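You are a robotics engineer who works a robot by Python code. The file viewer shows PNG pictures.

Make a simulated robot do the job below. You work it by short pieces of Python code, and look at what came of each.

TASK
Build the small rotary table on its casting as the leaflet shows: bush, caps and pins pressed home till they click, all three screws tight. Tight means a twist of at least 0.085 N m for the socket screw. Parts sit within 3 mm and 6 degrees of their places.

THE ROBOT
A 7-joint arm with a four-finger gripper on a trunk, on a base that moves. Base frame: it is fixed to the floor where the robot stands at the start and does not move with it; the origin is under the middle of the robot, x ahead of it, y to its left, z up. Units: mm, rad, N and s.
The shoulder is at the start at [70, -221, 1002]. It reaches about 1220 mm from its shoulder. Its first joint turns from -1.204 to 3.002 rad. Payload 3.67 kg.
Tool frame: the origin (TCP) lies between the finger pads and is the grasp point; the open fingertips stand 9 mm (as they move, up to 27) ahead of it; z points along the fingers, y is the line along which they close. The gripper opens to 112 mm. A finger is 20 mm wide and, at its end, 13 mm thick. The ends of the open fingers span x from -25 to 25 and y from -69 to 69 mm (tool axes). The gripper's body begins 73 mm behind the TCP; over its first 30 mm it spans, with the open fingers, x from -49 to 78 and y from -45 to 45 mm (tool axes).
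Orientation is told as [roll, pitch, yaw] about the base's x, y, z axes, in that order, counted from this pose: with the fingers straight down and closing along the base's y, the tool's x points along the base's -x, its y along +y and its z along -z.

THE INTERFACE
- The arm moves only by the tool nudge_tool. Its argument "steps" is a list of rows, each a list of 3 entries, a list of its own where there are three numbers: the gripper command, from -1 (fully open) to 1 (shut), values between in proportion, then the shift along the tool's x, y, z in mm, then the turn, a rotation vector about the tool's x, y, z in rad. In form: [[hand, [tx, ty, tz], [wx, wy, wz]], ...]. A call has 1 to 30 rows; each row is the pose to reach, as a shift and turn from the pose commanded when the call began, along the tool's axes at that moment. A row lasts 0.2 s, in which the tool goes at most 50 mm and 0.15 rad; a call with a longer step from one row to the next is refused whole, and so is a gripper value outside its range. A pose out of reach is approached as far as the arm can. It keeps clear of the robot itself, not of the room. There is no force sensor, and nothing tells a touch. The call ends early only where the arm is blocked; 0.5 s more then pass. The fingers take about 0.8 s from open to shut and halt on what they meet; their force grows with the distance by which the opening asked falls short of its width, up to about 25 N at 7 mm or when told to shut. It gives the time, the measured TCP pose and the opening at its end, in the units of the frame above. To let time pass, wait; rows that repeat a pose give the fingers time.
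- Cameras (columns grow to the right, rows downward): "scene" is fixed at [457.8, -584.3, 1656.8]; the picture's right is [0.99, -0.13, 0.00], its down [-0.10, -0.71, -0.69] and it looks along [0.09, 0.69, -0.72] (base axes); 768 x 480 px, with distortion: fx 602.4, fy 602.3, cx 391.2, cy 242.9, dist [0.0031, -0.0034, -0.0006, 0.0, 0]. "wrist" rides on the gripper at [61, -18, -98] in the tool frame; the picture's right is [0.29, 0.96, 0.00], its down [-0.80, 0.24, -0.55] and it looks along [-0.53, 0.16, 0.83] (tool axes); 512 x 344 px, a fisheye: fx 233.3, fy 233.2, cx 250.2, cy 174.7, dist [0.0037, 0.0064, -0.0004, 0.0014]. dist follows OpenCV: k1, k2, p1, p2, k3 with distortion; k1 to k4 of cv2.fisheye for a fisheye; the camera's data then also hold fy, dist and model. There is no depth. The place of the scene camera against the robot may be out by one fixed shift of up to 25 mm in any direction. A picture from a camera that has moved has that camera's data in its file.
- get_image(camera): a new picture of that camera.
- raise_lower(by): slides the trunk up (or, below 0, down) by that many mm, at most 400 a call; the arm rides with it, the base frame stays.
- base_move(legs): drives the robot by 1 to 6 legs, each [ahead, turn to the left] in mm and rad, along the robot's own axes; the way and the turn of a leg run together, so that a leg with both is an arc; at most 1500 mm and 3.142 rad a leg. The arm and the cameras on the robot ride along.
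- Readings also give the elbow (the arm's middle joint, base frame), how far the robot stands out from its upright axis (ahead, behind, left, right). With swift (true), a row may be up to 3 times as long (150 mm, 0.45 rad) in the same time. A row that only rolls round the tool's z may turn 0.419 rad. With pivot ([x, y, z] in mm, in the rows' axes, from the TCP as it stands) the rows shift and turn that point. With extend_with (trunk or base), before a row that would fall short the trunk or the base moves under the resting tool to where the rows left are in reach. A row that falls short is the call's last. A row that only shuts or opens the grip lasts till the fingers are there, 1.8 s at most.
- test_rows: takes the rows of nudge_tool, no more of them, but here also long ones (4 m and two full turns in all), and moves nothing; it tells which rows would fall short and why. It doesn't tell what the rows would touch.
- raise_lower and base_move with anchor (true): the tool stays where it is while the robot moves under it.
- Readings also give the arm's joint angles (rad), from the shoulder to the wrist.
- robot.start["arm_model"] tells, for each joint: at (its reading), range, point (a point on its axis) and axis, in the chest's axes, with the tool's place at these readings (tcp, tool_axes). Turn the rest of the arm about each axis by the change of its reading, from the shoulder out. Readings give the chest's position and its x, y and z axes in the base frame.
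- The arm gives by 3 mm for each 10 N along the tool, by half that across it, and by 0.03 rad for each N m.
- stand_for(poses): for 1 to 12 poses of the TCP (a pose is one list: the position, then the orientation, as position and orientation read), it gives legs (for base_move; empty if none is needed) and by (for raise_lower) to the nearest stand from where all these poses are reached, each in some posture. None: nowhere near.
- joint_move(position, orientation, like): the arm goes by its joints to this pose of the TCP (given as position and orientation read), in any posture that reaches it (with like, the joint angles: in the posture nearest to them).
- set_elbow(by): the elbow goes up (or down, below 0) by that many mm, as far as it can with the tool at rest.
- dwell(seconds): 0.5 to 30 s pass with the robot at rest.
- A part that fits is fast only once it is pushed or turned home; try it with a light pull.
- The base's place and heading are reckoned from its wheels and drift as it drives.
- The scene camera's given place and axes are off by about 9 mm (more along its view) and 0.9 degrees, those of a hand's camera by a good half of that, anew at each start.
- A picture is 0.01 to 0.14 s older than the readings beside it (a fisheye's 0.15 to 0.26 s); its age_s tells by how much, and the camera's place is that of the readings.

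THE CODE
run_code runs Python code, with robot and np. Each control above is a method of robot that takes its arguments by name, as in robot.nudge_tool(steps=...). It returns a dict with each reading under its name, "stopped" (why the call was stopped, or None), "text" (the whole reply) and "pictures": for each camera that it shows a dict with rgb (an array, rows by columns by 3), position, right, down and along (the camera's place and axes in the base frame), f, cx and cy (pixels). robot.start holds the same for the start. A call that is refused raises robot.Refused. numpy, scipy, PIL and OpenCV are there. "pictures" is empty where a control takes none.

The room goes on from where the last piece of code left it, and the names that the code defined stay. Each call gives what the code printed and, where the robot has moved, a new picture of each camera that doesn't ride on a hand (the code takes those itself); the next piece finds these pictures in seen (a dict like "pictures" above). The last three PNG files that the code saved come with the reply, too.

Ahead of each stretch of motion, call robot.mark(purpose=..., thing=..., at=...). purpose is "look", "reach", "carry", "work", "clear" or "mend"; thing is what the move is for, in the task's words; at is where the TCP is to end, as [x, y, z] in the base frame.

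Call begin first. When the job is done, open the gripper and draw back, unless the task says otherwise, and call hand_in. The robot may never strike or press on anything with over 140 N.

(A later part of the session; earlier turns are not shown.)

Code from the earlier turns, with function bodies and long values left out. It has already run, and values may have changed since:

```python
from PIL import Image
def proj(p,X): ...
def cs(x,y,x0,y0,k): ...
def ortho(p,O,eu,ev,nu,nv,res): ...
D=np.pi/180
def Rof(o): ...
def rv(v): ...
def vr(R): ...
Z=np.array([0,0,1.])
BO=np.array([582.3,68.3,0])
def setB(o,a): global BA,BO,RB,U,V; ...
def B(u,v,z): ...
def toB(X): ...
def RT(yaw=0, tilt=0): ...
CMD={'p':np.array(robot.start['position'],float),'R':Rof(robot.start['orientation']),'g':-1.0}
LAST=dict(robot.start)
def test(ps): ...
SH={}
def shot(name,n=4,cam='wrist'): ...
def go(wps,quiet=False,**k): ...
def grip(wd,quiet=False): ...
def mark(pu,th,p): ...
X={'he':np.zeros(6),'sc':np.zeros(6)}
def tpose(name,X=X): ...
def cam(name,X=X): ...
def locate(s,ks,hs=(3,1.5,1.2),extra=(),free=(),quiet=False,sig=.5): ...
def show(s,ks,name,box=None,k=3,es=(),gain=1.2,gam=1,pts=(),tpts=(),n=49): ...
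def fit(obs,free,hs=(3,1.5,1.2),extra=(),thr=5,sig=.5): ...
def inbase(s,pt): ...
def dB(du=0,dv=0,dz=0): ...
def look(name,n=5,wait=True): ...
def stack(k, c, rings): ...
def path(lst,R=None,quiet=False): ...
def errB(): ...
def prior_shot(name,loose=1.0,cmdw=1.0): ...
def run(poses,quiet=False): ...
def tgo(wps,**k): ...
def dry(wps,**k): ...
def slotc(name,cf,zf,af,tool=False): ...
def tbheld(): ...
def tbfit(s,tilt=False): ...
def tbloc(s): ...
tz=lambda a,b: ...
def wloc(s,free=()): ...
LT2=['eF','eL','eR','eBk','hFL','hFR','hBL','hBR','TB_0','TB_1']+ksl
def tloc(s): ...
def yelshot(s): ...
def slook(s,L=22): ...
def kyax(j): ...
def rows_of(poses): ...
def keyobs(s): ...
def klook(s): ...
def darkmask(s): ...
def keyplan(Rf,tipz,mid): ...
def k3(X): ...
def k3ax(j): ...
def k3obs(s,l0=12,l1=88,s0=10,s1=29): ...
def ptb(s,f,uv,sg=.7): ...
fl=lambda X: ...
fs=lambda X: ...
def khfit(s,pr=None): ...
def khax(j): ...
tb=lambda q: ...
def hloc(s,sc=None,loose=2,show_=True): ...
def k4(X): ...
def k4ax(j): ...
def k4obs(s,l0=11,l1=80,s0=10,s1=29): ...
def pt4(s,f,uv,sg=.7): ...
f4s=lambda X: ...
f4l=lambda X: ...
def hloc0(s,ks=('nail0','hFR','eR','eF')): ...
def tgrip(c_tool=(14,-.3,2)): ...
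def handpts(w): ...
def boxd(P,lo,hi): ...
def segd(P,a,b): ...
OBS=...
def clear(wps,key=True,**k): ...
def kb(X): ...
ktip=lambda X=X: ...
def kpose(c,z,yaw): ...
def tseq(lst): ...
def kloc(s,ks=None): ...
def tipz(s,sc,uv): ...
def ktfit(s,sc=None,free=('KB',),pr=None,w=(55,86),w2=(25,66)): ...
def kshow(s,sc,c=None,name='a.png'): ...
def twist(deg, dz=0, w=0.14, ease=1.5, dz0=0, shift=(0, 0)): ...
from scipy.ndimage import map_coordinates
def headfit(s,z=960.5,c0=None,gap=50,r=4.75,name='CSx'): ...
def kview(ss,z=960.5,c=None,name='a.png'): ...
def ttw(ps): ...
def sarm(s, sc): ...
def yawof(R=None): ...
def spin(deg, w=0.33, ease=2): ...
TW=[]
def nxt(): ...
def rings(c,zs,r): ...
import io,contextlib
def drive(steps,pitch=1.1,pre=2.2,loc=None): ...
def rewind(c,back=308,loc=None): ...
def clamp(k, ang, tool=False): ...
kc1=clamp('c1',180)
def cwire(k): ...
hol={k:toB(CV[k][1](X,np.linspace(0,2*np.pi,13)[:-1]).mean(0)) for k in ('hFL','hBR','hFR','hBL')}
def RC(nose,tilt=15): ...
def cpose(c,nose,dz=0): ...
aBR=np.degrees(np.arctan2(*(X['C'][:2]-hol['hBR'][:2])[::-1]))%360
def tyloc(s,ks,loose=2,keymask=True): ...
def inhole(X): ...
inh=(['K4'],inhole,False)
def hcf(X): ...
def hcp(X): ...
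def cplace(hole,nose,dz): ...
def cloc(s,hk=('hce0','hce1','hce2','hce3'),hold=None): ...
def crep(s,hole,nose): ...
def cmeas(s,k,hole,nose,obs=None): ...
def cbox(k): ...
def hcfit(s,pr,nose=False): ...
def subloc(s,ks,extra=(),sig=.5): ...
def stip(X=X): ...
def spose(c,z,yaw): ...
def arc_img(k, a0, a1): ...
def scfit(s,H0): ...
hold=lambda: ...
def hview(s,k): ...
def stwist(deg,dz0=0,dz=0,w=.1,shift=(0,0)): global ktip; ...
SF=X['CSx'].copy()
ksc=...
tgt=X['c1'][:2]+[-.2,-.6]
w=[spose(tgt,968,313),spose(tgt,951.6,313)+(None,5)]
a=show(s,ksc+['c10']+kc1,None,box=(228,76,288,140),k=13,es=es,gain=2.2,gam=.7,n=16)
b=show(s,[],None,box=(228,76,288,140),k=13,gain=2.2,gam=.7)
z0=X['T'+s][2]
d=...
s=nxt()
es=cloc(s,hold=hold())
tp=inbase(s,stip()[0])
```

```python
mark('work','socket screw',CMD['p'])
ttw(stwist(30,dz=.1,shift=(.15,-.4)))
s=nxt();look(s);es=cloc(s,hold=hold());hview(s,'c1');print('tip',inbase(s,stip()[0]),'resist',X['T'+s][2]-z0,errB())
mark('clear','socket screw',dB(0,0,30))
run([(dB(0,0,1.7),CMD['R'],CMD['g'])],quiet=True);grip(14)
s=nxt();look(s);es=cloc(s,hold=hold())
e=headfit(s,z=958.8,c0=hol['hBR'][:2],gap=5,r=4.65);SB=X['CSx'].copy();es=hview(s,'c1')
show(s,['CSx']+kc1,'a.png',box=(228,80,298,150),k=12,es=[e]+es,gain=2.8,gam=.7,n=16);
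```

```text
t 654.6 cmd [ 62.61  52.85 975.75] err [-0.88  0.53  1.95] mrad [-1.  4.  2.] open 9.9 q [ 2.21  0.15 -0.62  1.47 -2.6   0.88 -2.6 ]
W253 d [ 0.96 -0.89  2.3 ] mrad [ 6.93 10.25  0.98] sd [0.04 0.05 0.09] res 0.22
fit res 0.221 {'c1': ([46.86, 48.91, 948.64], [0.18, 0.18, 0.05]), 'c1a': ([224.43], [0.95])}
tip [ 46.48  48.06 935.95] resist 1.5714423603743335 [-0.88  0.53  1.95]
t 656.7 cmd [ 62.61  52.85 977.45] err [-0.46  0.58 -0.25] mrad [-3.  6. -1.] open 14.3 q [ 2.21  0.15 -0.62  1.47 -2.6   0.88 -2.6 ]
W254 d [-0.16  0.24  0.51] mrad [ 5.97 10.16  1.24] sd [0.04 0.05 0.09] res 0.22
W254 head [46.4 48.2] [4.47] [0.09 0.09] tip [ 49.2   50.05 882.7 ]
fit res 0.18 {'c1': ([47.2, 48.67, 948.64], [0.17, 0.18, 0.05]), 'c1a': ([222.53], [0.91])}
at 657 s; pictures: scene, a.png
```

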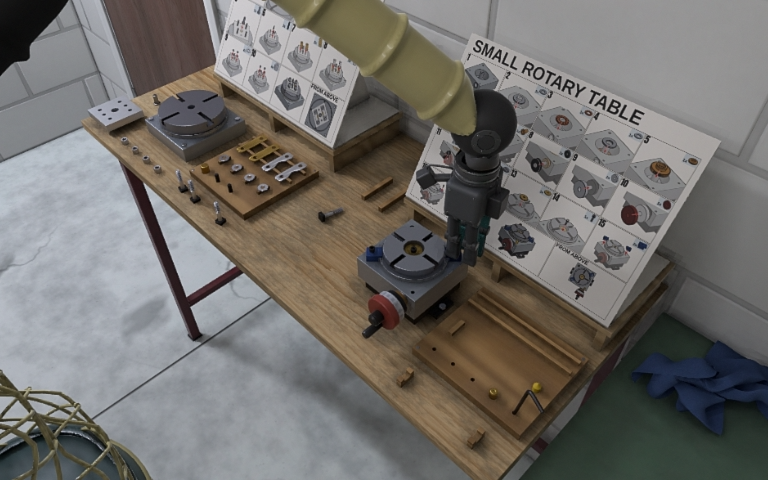

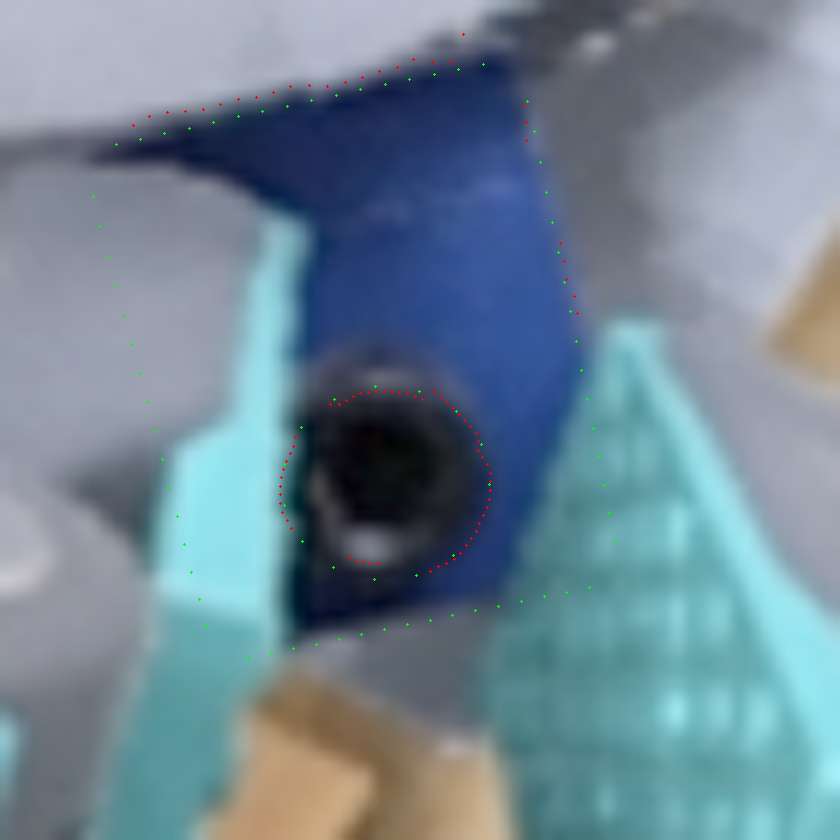

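```python
OBS['sc1']=((41,43,935),(52,54,959.5))
pT,RTk=tgrip((14,-.3,4));ph=pT-RTk[:,2]*40+RB@np.array([0,-.6,.3])
w=[(dB(0,0,30),CMD['R'],None,12),(B(170,-10,1030),RT(265),24),(ph-RTk[:,2]*22,RTk),(ph,RTk,None,12)]
k=dict(v=32,w=.12,ease=2);print(dry(w,**k),clear(w,**k))
mark('reach','hex key',pT)
tgo(w,**k)
s=nxt();look(s);shot('S255',10,'scene')
kh3=stack('TH3',X['SC3'],[(2.95,874.9)]);kh1=stack('TH1',X['SC1'],[(2.95,874.9)])
fit([('W246','TH1_0')],['TH1'],hs=(2,1.2))
TYK=['TH_0','OL_0','PT_0','TH1_0']
SH[s]['prior']=prior_shot(s,loose=2);es=locate(s,TYK)
pb=[pt4('W215',f4s,cs(238,885,200,50,6),.7)]
ob=k4obs('W215',12,75,s0=12)+k4obs(s,12,75,s0=12)+k4obs('S255',30,75,s1=0)
es2=fit(ob,['K4'],hs=(3,1.5,1.2),extra=pb+[inh])
t,R=tpose(s);c,l,sa=k4(X);print('corner',(c-t)@R,'l',l@R,'s',sa@R)
show(s,TYK+['TH3_0']+[k_ for s_,k_ in ob if s_==s],'a.png',box=(150,0,400,200),k=5,es=es+es2,gain=1.8,gam=.8,n=12);
```

```text
(15, 'every row is in reach') {'bench': (93.8, 0), 'cast': (18.6, 0), 'table': (1.9, 0), 'handle': (136.3, 5), 'tray': (78.9, 0), 'cl1': (4.9, 0), 'cl2': (98.7, 0), 'sc2': (107.8, 0), 'sc1': (3.0, 0), 'hw': (91.2, 3), 'leaf': (39.9, 0), 'key': (18.4, 14)}
t 661.3 cmd [302.24 -84.67 999.01] err [-1.31  2.42  0.19] mrad [-2.  1. -3.] open 24.0 q [ 2.24  0.46 -0.91  1.35 -2.45  1.09 -2.41]
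fit res 0.196 {'TH1': ([117.55, -73.44], [0.11, 0.11])}
W255 tcp [302.23 -82.92 998.92] d [-0.01  1.75 -0.09] mrad [-2.6   1.27 -2.66] sd [0.35 0.32 0.62 2.59 2.6  2.13] res 0.0871372313748952
fit res 0.297 {'K4': ([282.39, -76.82, 957.48, -14.52, 5.16, -21.68], [0.31, 0.09, 0.34, 0.49, 0.22, 0.33])}
corner [13.96 -1.41 44.17] l [-0.  0.  1.] s [-1.    0.01 -0.  ]
at 662 s; pictures: scene, a.png
```

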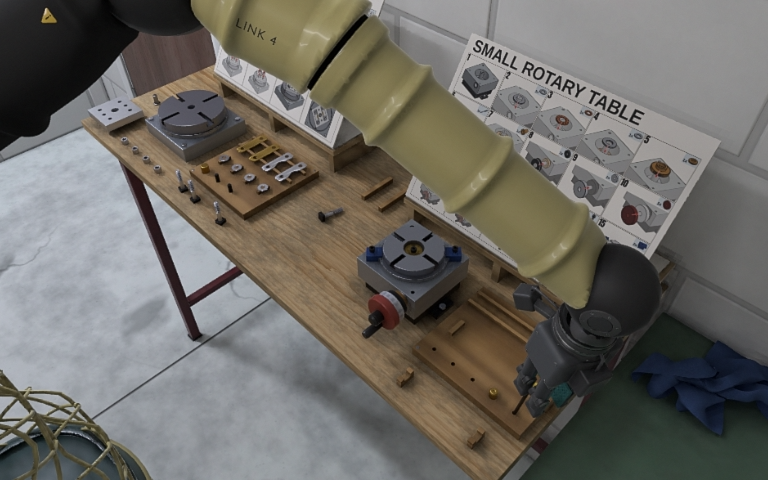

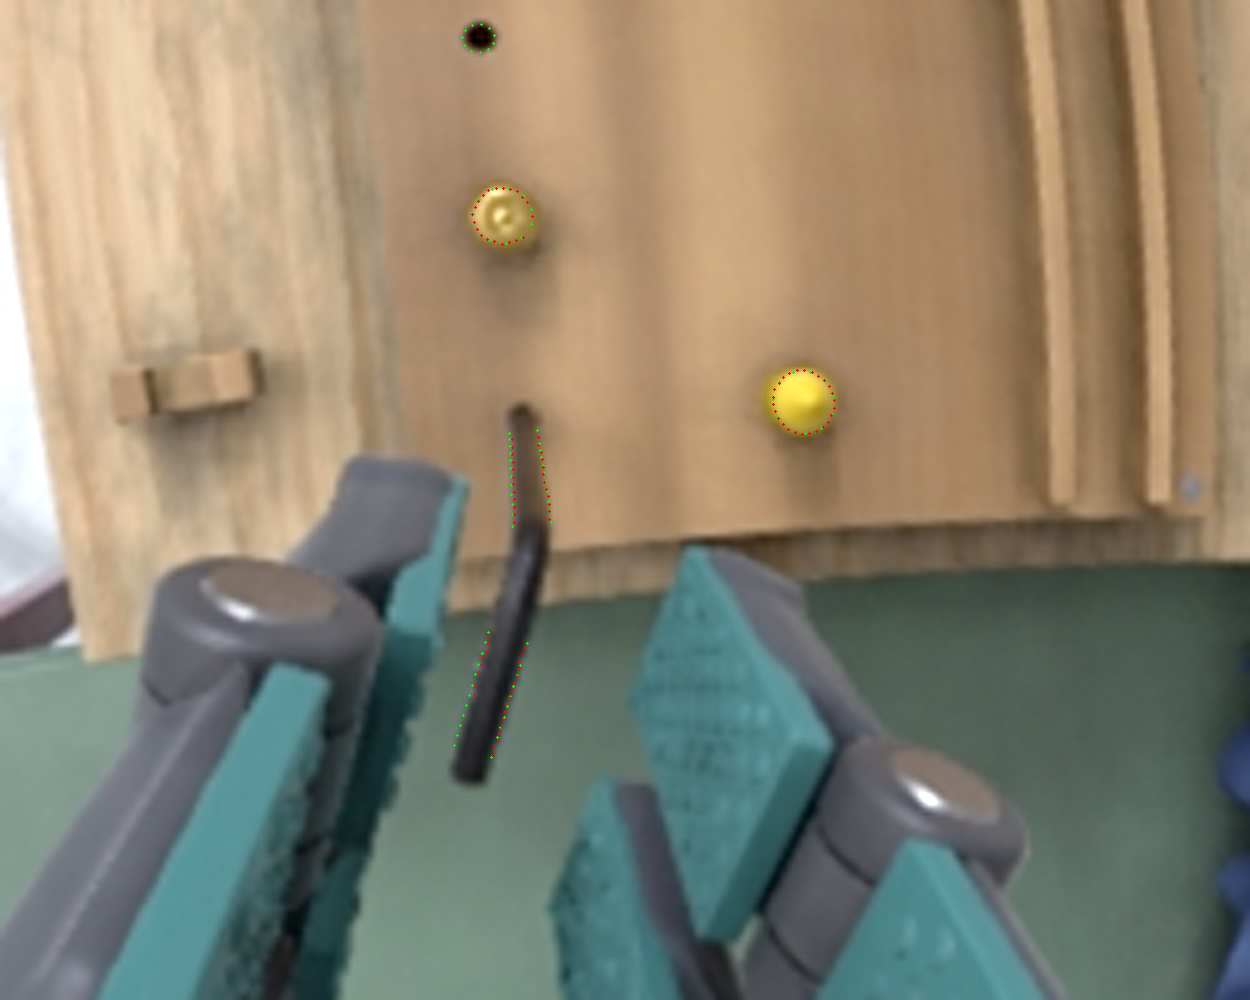

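```python
Rc=CMD['R'];pc=CMD['p']+Rc@np.array([-1.5,-.8,40.2])
go([(pc-Rc[:,2]*28,Rc,14,12),(pc,Rc,None,9)])
s=nxt();look(s);SH[s]['prior']=prior_shot(s,loose=2);es=locate(s,TYK+['TH3_0'])
t,R=tpose(s);c,l,sa=k4(X);ct=(c-t)@R;print('corner',ct,'l',l@R,'s',sa@R)
show(s,TYK+[k_ for s_,k_ in k4obs(s)],'a.png',box=(190,40,330,220),k=6,gain=1.8,gam=.8,n=12);
if abs(ct[1]+.3)<1.3:
    grip(0);X['KB']=np.array([ct[0],-.35,ct[2],0,0,0.])
    piv=CMD['p']+CMD['R']@(ktip()-[0,0,4.5]);Ru=RT(yawof());Rh_=CMD['R']@rv(vr(CMD['R'].T@Ru)*.6)
    f=lambda R_,dz:(piv+Z*dz-R_@(ktip()-[0,0,4.5]),R_)
    mark('carry','hex key',f(Ru,24)[0])
    go([f(Rh_,.5)+(None,5),f(Ru,6)+(None,4),f(Ru,24)+(None,6)],w=.04,blend=3)
    s=nxt();look(s);shot('S257',10,'scene');es=tyloc(s,TYK+['TH3_0'])
    kshow(s,'S257',name='b.png');
```

```text
t 663.3 cmd [297.4  -83.91 959.08] err [ 0.19  1.61 -0.48] mrad [-4.  4. -5.] open 14.0 q [ 2.19  0.48 -0.87  1.36 -2.43  1.05 -2.43]
W256 tcp [297.85 -82.41 959.23] d [0.44 1.5  0.16] mrad [-2.88  2.01 -2.65] sd [0.26 0.22 0.45 2.65 2.65 1.91] res 0.09848208780987523
corner [15.94 -0.66  4.3 ] l [-0.  0.  1.] s [-1.    0.01 -0.  ]
t 664.4 cmd [297.4  -83.91 959.08] err [ 0.22  1.33 -0.28] mrad [-5.  4. -3.] open 5.3 q [ 2.19  0.48 -0.87  1.36 -2.43  1.05 -2.43]
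t 666.6 cmd [283.99 -79.26 986.69] err [-0.87  2.8   1.01] mrad [ 1. -1.  3.] open 5.3 q [ 2.19  0.35 -0.92  1.43 -2.44  0.96 -2.4 ]
W257 tcp [283.95 -77.73 986.9 ] d [-0.04  1.53  0.21] mrad [-0.25 -1.77  3.98] sd [0.3  0.28 0.49 2.59 2.58 1.94] res 0.05814432812606434
tip [269.2  -72.12 889.97]
at 667 s; pictures: scene, a.png, b.png
```

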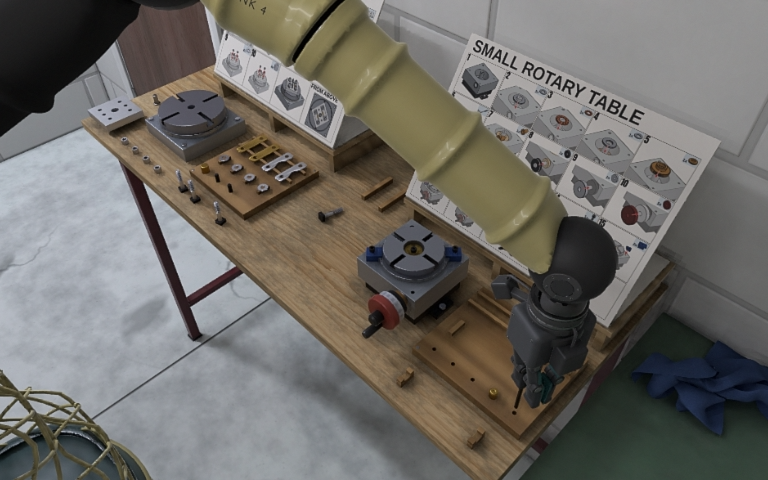

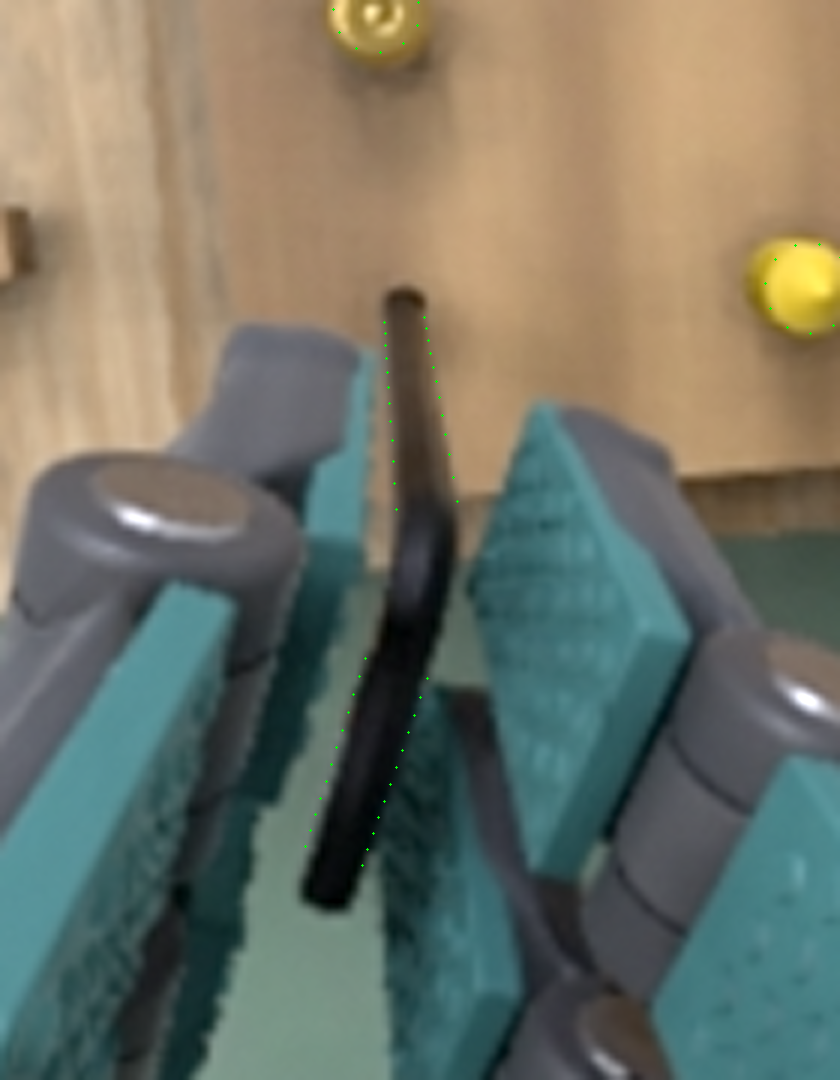

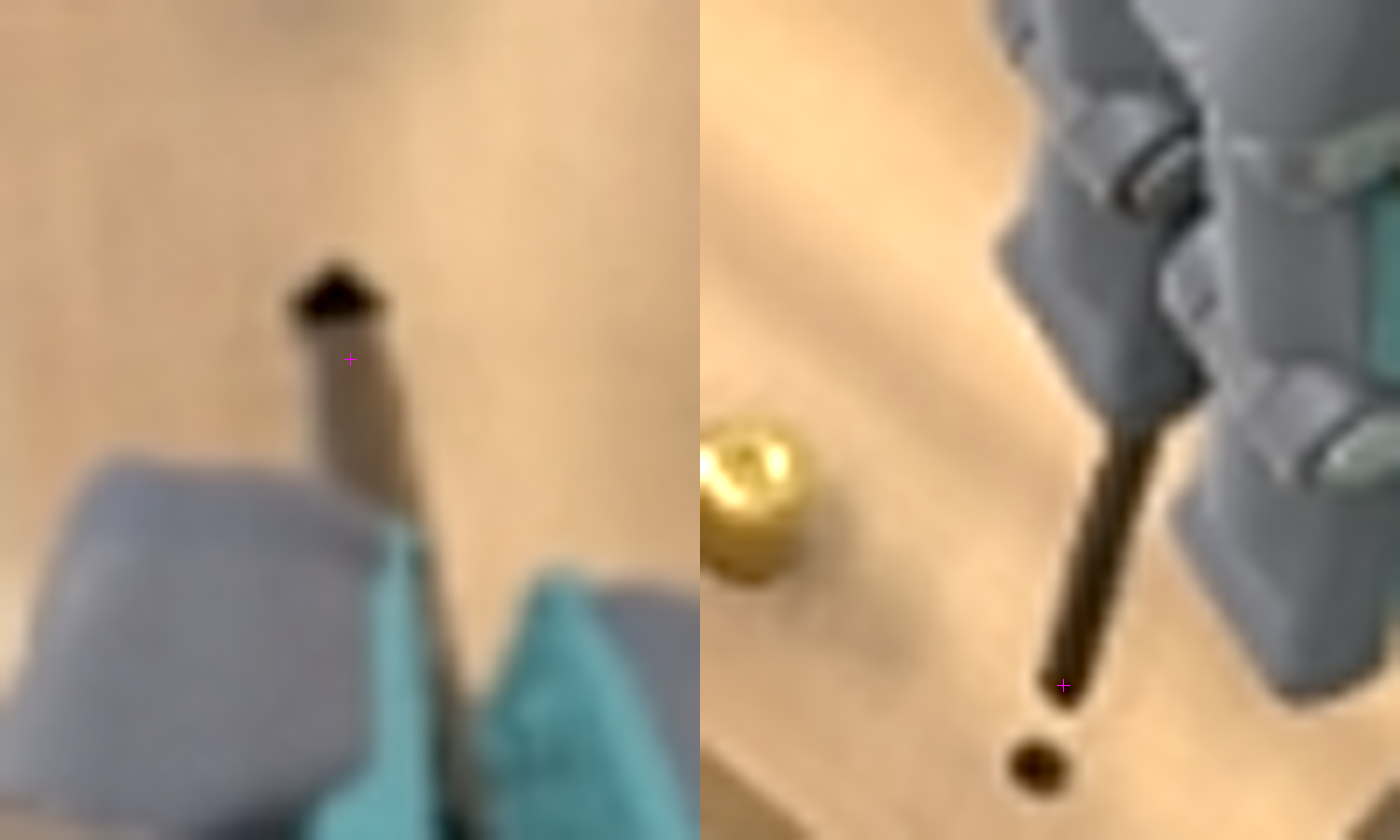

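```python
def hexfit(s,c,z,name=None):
    g=SH[s]['rgb'].astype(float).mean(2);th=np.arange(0,360,5)*D;cc=np.array(c,float)
    def samp(cc,r): 
        P=np.stack([cc[0]+r*np.cos(th),cc[1]+r*np.sin(th),np.full(len(th),z)],1);return map_coordinates(g,proj(cam(s),BO+P@RB.T).T[::-1],order=3)
    rs=np.arange(1.8,4.0,.05)
    for it in range(3):
        V_=np.array([samp(cc,r) for r in rs]);lo=V_[:6].min(0);hi=V_[20:].max(0);rr=np.array([np.interp((lo[i]+hi[i])/2,np.maximum.accumulate(V_[:,i]),rs) for i in range(len(th))])
        w=np.clip((hi-lo)/np.median(hi-lo),0,1)**2;A=np.stack([np.ones_like(th)]+[f(n*th) for n in (1,2,6) for f in (np.cos,np.sin)],1);co=np.linalg.lstsq(A*w[:,None],rr*w,rcond=None)[0];cc=cc+co[1:3]
    print(s,'centre',cc,'r',round(co[0],2),'amp6',round(np.hypot(*co[5:7]),3),'corner at',round(np.degrees(np.arctan2(co[6],co[5]))/6%60,1),'res',round(np.std((rr-A@co)*w),3))
    a=ortho(cam(s),B(*cc,z),U,-V,400,400,.035).astype(float);lo,hi=np.percentile(a[80:320,80:320],[1,97]);return (255*np.clip((a-lo)/(hi-lo),0,1)).astype(np.uint8)
Image.fromarray(np.hstack([hexfit('W254',SB,958.8),hexfit('W245',SF,958.5),hexfit('W228',[-.8,1.1],956.1),hexfit('W248',[-.8,1.1],956.1)])).save('a.png')
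for c in (SB,SF):
  for y0,y1 in ((275,-55),):
    print(tseq([kpose((200,-20),985,yawof()+360),kpose(c,975,y0)]+[kpose(c,956,y) for y in np.linspace(y0,y1,23)]))
```

```text
W254 centre [45.61 47.59] r 3.15 amp6 0.065 corner at 52.2 res 0.233
W245 centre [-47.9  -45.96] r 3.07 amp6 0.01 corner at 32.5 res 0.045
W228 centre [-0.65  0.74] r 2.94 amp6 0.116 corner at 12.1 res 0.113
W248 centre [-0.42  1.05] r 2.63 amp6 0.118 corner at 32.1 res 0.222
every row is in reach
every row is in reach
at 667 s; pictures: scene, a.png
```

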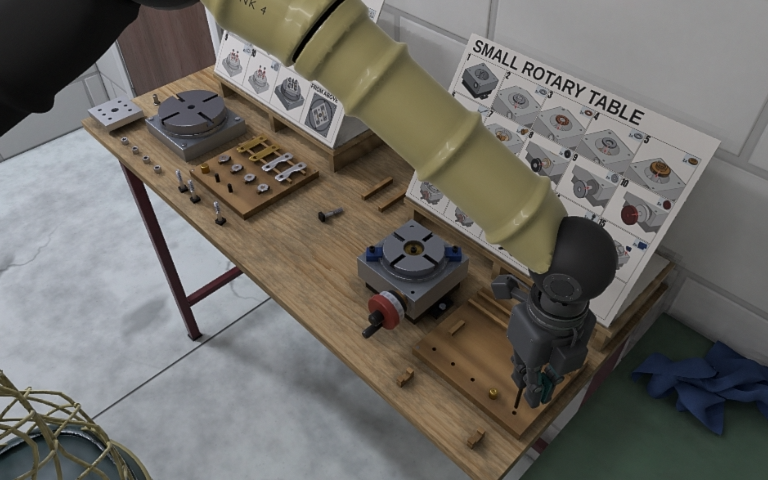

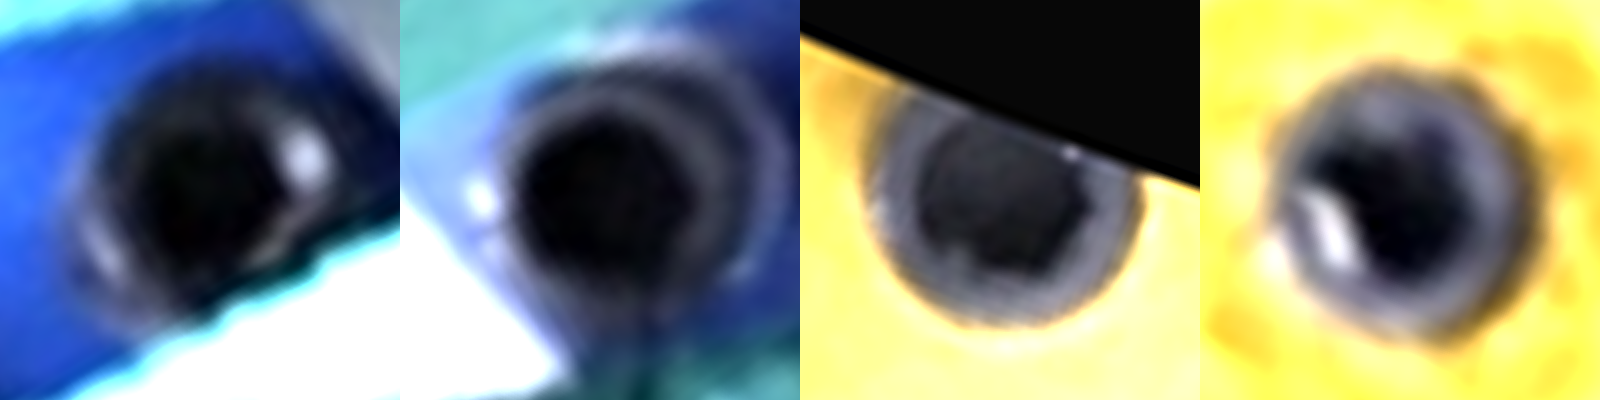

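```python
def khold():
    c,l=kb(X);return np.array([c+l*a+np.array(d) for a in (0,93) for d in ((0,3,0),(0,-3,0),(3,0,0),(-3,0,0))])
OCC=[cbox('c1'),cbox('c2'),lambda:rings(SB,(949,959),5),lambda:rings(SF,(949,959),5)]
def kloc(s):
    es=cloc(s,hold=khold());print('tip',inbase(s,ktip()));return es
X['KB'][0]=15.7
w=[(dB(-6,2,40),None,None,16),kpose((170,-15),975,265),kpose((70,40),980,275),kpose(SB+[11,-3],968,275)+(None,10)]
k=dict(v=26,w=.1,ease=2.5);print(clear(w,key=False,**k))
mark('carry','hex key',kpose(SB,956,275)[0])
tgo(w,**k)
s=nxt();look(s);shot('S258',10,'scene');es=kloc(s)
e=headfit(s,z=958.8,c0=SB,gap=5,r=4.65)
a=show(s,['CSx','kend']+kc1,None,box=(228,50,288,120),k=13,es=[e],gain=2.2,gam=.7,n=16);b=kshow(s,'S258',name=None)[:,700:];Image.fromarray(np.hstack([a[:840],b])).save('a.png')
```

```text
{'bench': (104.8, 0), 'cast': (104.7, 15), 'table': (81.8, 15), 'handle': (182.6, 9), 'tray': (89.8, 0), 'cl1': (91.0, 15), 'cl2': (139.9, 15), 'sc2': (142.7, 15), 'sc1': (80.5, 15), 'hw': (139.8, 15), 'leaf': (94.3, 15)}
t 670.8 cmd [  73.01   46.91 1064.9 ] err [-1.24  1.78  0.1 ] mrad [-4.  4. -2.] open 5.3 q [ 2.26  0.07 -0.76  1.46 -2.52  1.03 -2.52]
W258 d [ 0.94 -0.77  1.44] mrad [3.5  9.2  3.42] sd [0.22 0.22 0.19] res 0.21
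tip [ 57.45  44.71 969.58]
W258 head [46.94 48.47] [4.51] [0.14 0.13] tip [ 57.45  44.71 969.58]
at 671 s; pictures: scene, a.png
```

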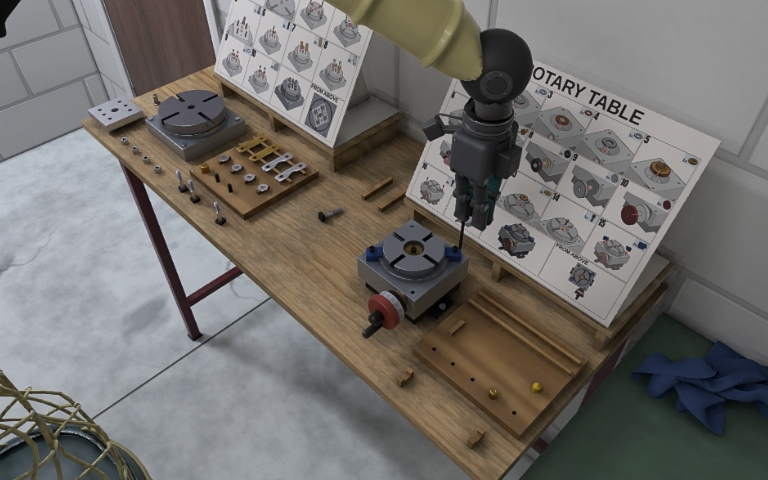

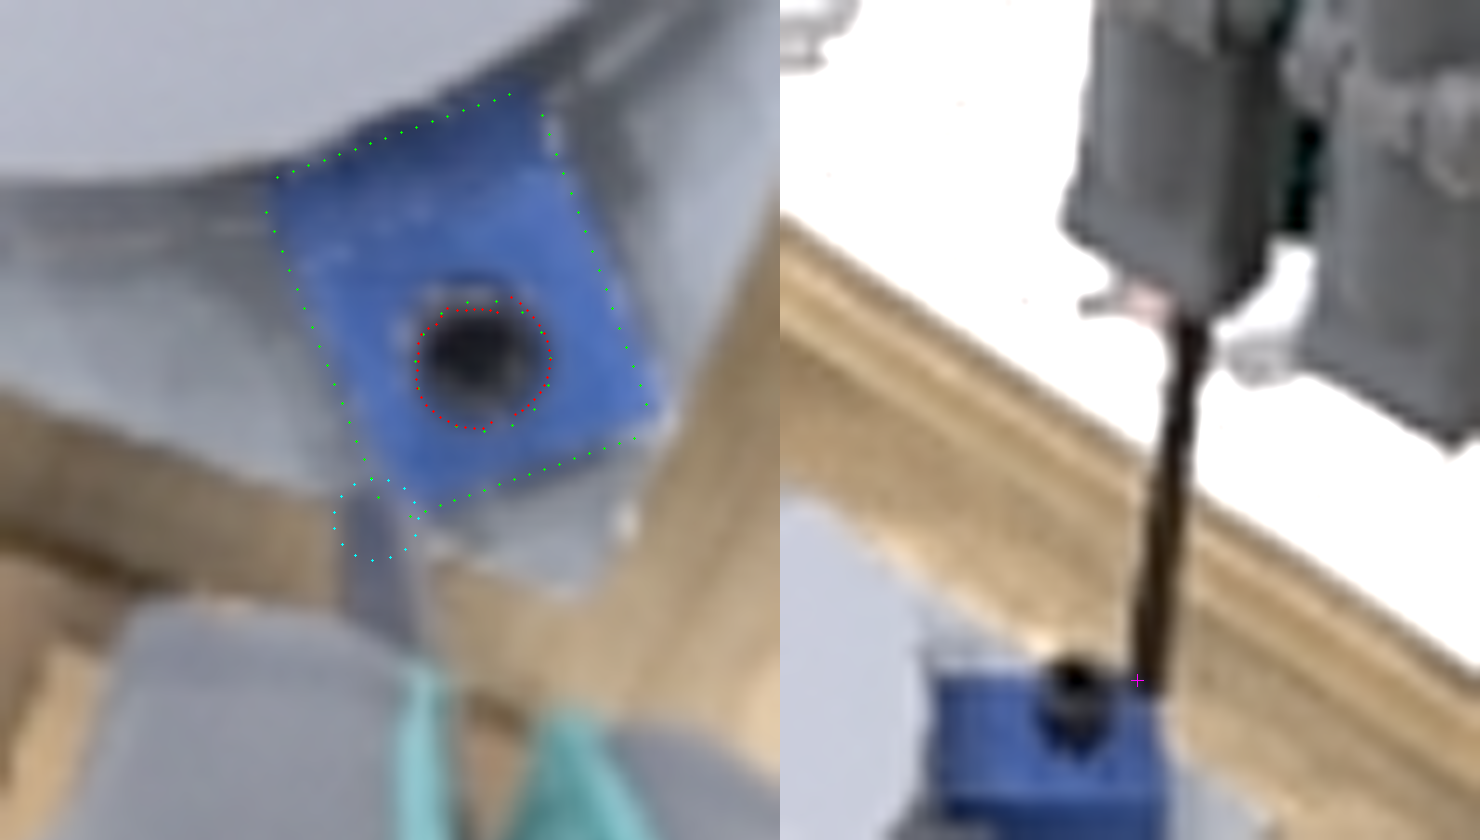

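```python
X['KB'][0]=15.5;SB=np.array([46.6,48.35])
d=np.r_[SB,960.6]-inbase(s,ktip())
go([(dB(d[0]*.8,d[1]*.8,-3.5),None,None,5),(dB(*d),None,None,3)],blend=4,ease=2)
s=nxt();look(s);es=kloc(s);kview([s],z=958.8,c=SB)
```

```text
t 672.8 cmd [  61.96   50.53 1055.92] err [-0.58  0.45  0.38] mrad [-6.  3. -2.] open 5.3 q [ 2.25  0.06 -0.75  1.47 -2.51  1.02 -2.52]
W259 d [ 0.6  -0.61  1.95] mrad [ 4.06  7.2  -0.1 ] sd [0.19 0.19 0.17] res 0.21
tip [ 46.45  48.62 961.07]
at 673 s; pictures: scene, a.png
```

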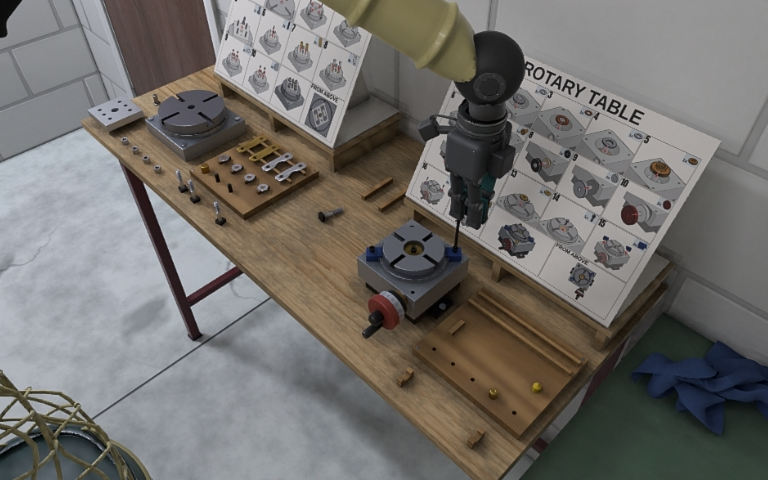

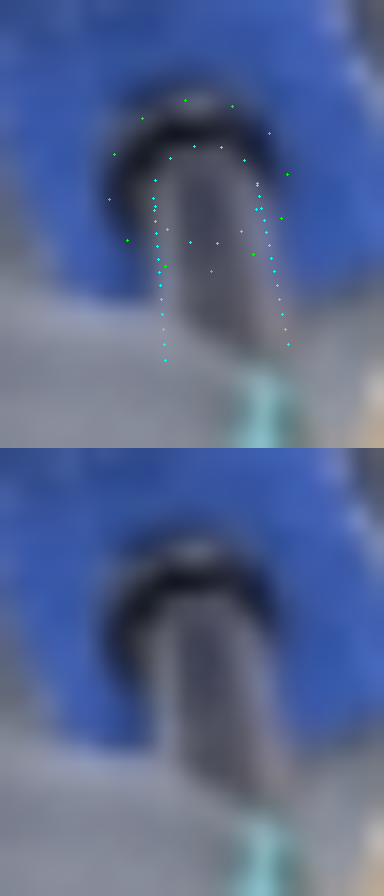

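```python
mark('work','socket screw',dB(0,-.5,-5))
z0=X['T'+s][2];e0=errB()[2]
path([(-.05,-.45,-.4),(-.05,-.45,-1.4),(-.05,-.45,-2.5),(-.05,-.45,-3.6)])
s=nxt();look(s);es=kloc(s);print('resist',X['T'+s][2]-z0,errB()[2]-e0);kview([s],z=958.8,c=SB)
```

```text
t 674.3 cmd [  61.91   50.08 1052.32] err [-0.18  1.51  0.58] mrad [-6.  3. -2.] open 5.3 q [ 2.25  0.06 -0.75  1.47 -2.51  1.02 -2.52]
W260 d [ 0.39 -0.21  2.56] mrad [2.86 4.78 0.87] sd [0.19 0.18 0.17] res 0.23
tip [ 46.42  48.43 958.05]
resist 0.6131756789269793 0.20000000000004547
at 675 s; pictures: scene, a.png
```

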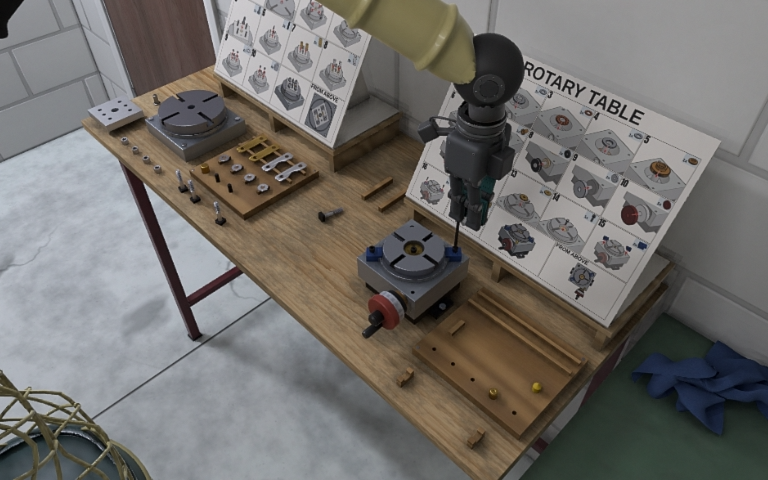

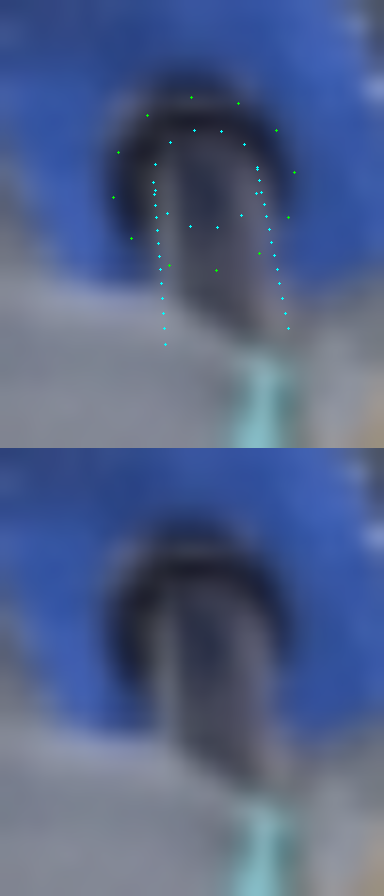

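```python
ttw(twist(35,dz0=1.4,dz=1.6,w=.08))
s=nxt();look(s);es=kloc(s);print('resist',X['T'+s][2]-z0,errB()[2]-e0);kview([s],z=958.8,c=SB)
```

```text
t 677.1 cmd [  60.09   40.93 1049.32] err [-1.17  1.55  2.18] mrad [-0.  1.  0.] open 5.3 q [ 2.2  -0.01 -0.85  1.51 -2.36  1.05 -2.  ]
W261 d [ 0.21 -1.01  2.5 ] mrad [9.16 1.59 0.98] sd [0.16 0.17 0.16] res 0.21
tip [ 46.54  48.25 955.01]
resist 0.5541668562234776 1.5
at 678 s; pictures: scene, a.png
```

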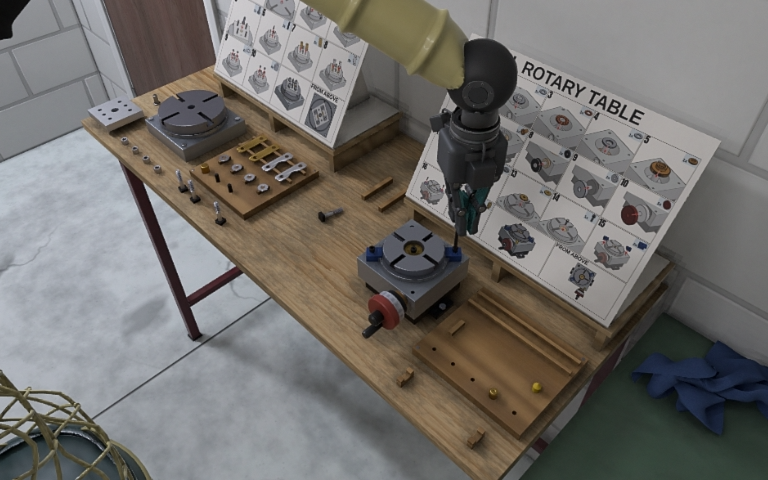

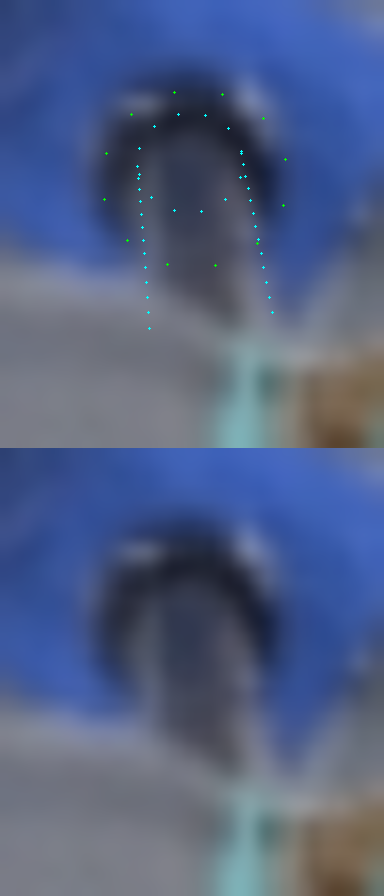

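```python
def drive(steps,pitch=1.0,pre=2.2):
    for st in steps:
        dz0=np.clip(pre-errB()[2],-.5,.5)*.6
        ps=twist(st,dz=pitch*st/360,dz0=dz0,w=.147,ease=1.0 if st<70 else 2)
        t=test([p[:2] for p in ps])
        if 'every row is in reach' not in t: print('end of the wrist',t[:120]);return 'end'
        run(ps,quiet=True);s=nxt();look(s,wait=False)
        with contextlib.redirect_stdout(io.StringIO()): kloc(s)
        lag=(vr(Rof(LAST['orientation'])@CMD['R'].T)@Z)*1000;tp=inbase(s,ktip());zr=LAST['position'][2]-ktip()[2]
        TW.append((0,yawof(),zr,errB()[2],lag,X['T'+s][5],LAST['opening'],s))
        print(s,'yaw %.0f'%(yawof()%360),'tip',tp,'read z %.1f preload %.1f'%(zr,errB()[2]),'lag read %.0f cam %.1f'%(lag,X['T'+s][5]),'open',LAST['opening'],'q7',LAST['joint angles'][6])
        if LAST['opening']>OP0+.25 or lag>11: return 'load'
    return 'done'
OP0=5.3
def rewind(c,back=308,cb=None):
    y=yawof();tc=toB(CMD['p']+CMD['R']@ktip());zf=TW[-1][2]
    go([kpose(tc[:2],zf+6.0,y+5)+(None,3)],quiet=True)
    spin(-(back-5))
    s=nxt();look(s);kloc(s);tp=inbase(s,ktip());d=np.array(c)-tp[:2];h=LAST['position'][2]-ktip()[2]-zf
    if cb: cb(s)
    path([(d[0]*.6,d[1]*.6,-.6),(*d,-1.6),(*d,-2.8),(*d,-4.2),(*d,-h+.6),(*d,-h-1.2)],quiet=True)
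    s=nxt();look(s);kloc(s);zr=LAST['position'][2]-ktip()[2];print('floor was %.1f now %.1f'%(zf,zr))
    return s,zr-zf
print(LAST['position'][2]-ktip()[2])
r=drive([146,146]);print(r)
def cshow(ss,k,c,name='a.png'):
    ims=[]
    for s in ss:
        uv=proj(cam(s),B(*c,950))[0].round().astype(int);ims.append(show(s,[f'{k}e{i}' for i in range(4)],None,box=(uv[0]-26,uv[1]-26,uv[0]+26,uv[1]+26),k=9,gain=2,gam=.8,n=8))
    Image.fromarray(np.hstack(ims)).save(name)
X['c1']=np.r_[hol['hBR'][:2],948.65];X['c1a']=np.array([aBR])
if r=='done':
    s,e=rewind([46.5,48.3]);cshow([TW[-2][-1],TW[-1][-1],s],'c1',SB)
```

```text
954.2981219624884
W262 yaw 94 tip [ 46.78  47.3  953.5 ] read z 952.6 preload 0.8 lag read -2 cam 18.9 open 5.3 q7 0.38
W263 yaw 308 tip [ 46.67  48.36 954.41] read z 954.1 preload 3.0 lag read 4 cam 26.2 open 5.3 q7 2.883
done
t 692.8 cmd [  61.62   44.97 1057.  ] err [-0.45  1.85  0.9 ] mrad [-5.  4.  4.] open 5.3 q [ 2.23  0.03 -0.81  1.49 -2.44  1.04 -2.24]
W264 d [ 0.74 -0.17  0.53] mrad [3.81 3.83 1.05] sd [0.17 0.18 0.16] res 0.2
tip [ 46.86  48.57 960.7 ]
W265 d [ 0.64 -0.3   0.6 ] mrad [ 2.16 -0.88 -0.33] sd [0.15 0.17 0.15] res 0.2
tip [ 46.86  48.03 953.79]
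floor was 954.1 now 953.3
at 695 s; pictures: scene, a.png
```

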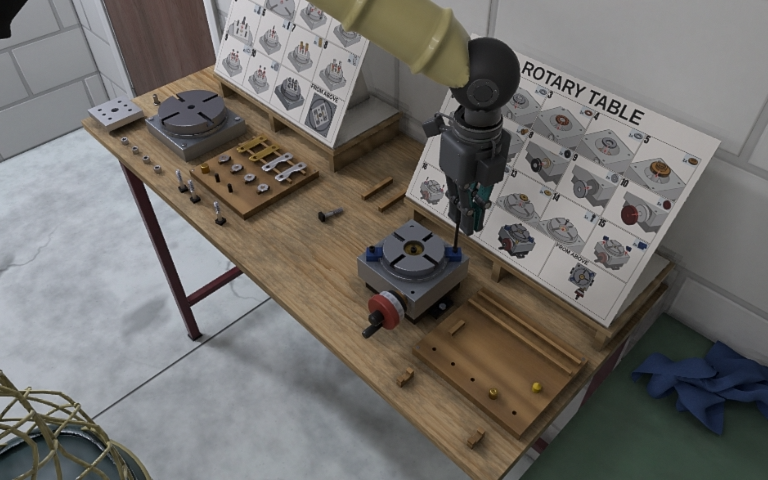

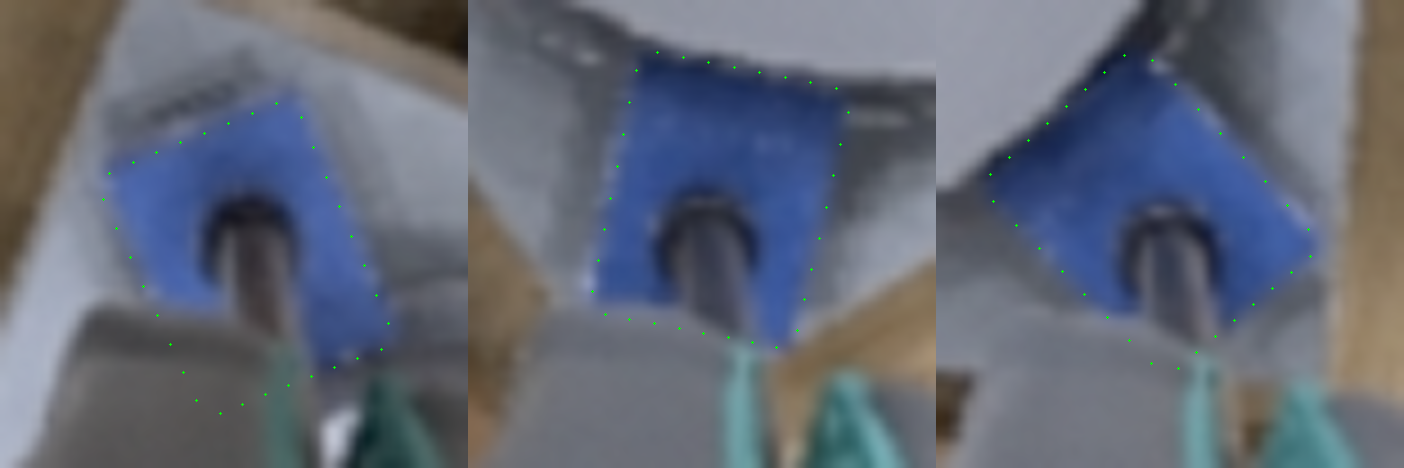

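```python
vs=[]
for i in range(2):
    r=drive([154,154]);print(r)
    if r!='done': break
    vs.append(TW[-1][-1])
    s,e=rewind([46.5,48.3])
    if e>.9: print('not in');break
cshow(vs+[s],'c1',SB)
```

```text
W266 yaw 102 tip [ 45.72  46.28 950.6 ] read z 951.9 preload -0.6 lag read 2 cam 1.4 open 5.3 q7 0.236
W267 yaw 308 tip [ 46.44  48.21 953.44] read z 952.3 preload 0.6 lag read -2 cam 3.4 open 5.3 q7 2.885
done
t 711.2 cmd [  61.26   44.71 1055.2 ] err [1.15 0.77 0.3 ] mrad [-3.  4. -0.] open 5.3 q [ 2.22  0.02 -0.81  1.49 -2.43  1.04 -2.24]
W268 d [-0.3   0.96  1.24] mrad [ 4.25  2.11 -1.36] sd [0.16 0.18 0.16] res 0.2
tip [ 45.63  49.51 959.59]
W269 d [0.43 0.11 2.28] mrad [ 8.32  7.48 -2.21] sd [0.15 0.17 0.15] res 0.2
tip [ 46.71  47.86 953.03]
floor was 952.3 now 952.4
W270 yaw 102 tip [ 46.57  47.14 951.45] read z 952.4 preload 2.5 lag read 5 cam 14.5 open 5.3 q7 0.23
W271 yaw 308 tip [ 46.72  47.59 952.75] read z 952.1 preload 2.4 lag read 3 cam 29.0 open 5.3 q7 2.876
done
t 729.5 cmd [  62.13   43.5  1055.  ] err [-1.13  0.67  0.9 ] mrad [-4.  4. -2.] open 5.3 q [ 2.22  0.03 -0.81  1.49 -2.43  1.04 -2.24]
W272 d [0.67 0.02 0.12] mrad [ 2.92  3.13 -0.08] sd [0.16 0.18 0.16] res 0.18
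tip [ 47.37  47.21 958.28]
W273 d [ 0.99 -0.13  0.6 ] mrad [2.81 5.92 3.93] sd [0.15 0.16 0.15] res 0.22
tip [ 46.53  48.08 952.2 ]
floor was 952.1 now 952.4
at 732 s; pictures: scene, a.png
```

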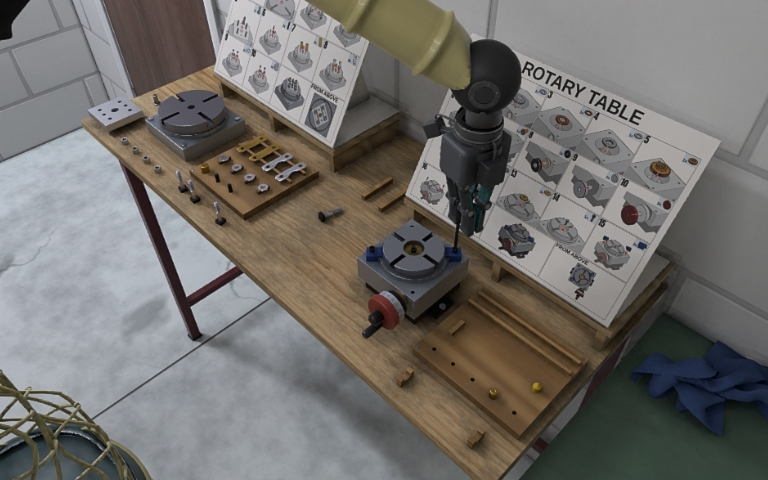

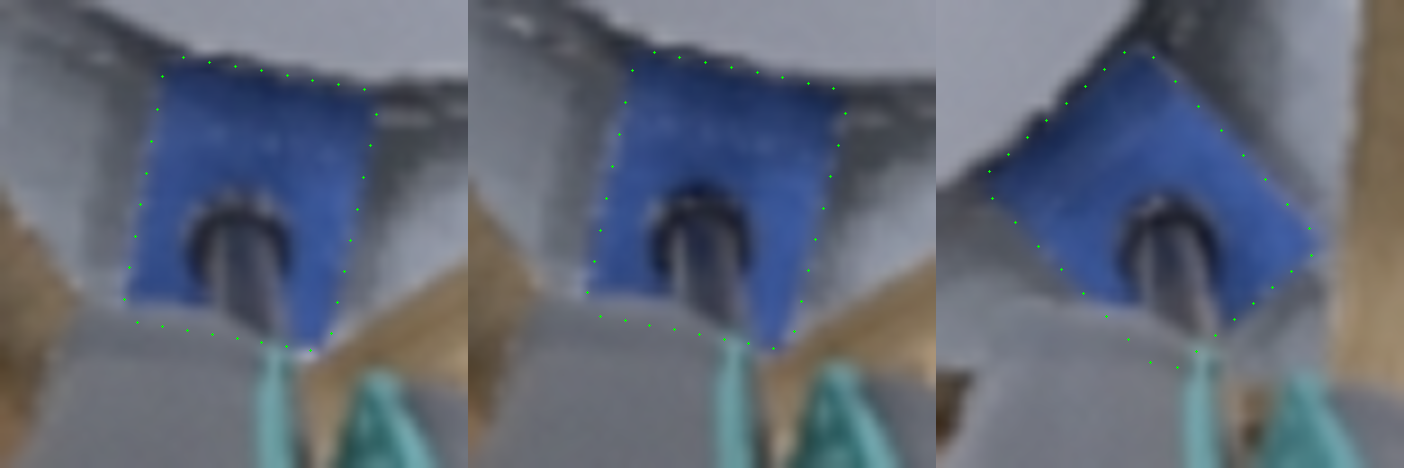

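```python
r=drive([80,66,54,54,54]);print(r)
vs=[TW[-1][-1]]
if r=='done':
    s,e=rewind([46.5,48.3]);vs.append(s)
cshow(vs,'c1',SB)
```

```text
W274 yaw 176 tip [ 47.12  48.27 955.31] read z 951.7 preload 0.7 lag read 3 cam -4.4 open 5.3 q7 -1.019
W275 yaw 110 tip [ 47.    47.28 950.77] read z 951.3 preload 0.8 lag read -0 cam 14.4 open 5.3 q7 0.098
W276 yaw 56 tip [ 46.15  47.4  952.06] read z 952.2 preload 2.2 lag read 5 cam 22.5 open 5.3 q7 1.037
W277 yaw 2 tip [ 45.91  48.19 951.38] read z 951.0 preload 1.1 lag read -1 cam -2.2 open 5.3 q7 1.97
W278 yaw 308 tip [ 46.43  48.12 951.79] read z 950.1 preload 0.7 lag read 0 cam 0.7 open 5.3 q7 2.883
done
t 749.1 cmd [  61.25   44.58 1053.  ] err [0.41 0.59 0.2 ] mrad [-2.  0. -1.] open 5.3 q [ 2.22  0.02 -0.81  1.49 -2.42  1.03 -2.25]
W279 d [ 1.14 -0.61  0.35] mrad [ 5.76 -0.27 -0.7 ] sd [0.16 0.17 0.15] res 0.2
tip [ 47.3   47.95 956.46]
W280 d [ 0.51 -0.93  3.  ] mrad [ 6.09 -4.   -1.75] sd [0.15 0.16 0.15] res 0.2
tip [ 46.23  48.03 951.26]
floor was 950.1 now 950.0
at 752 s; pictures: scene, a.png
```

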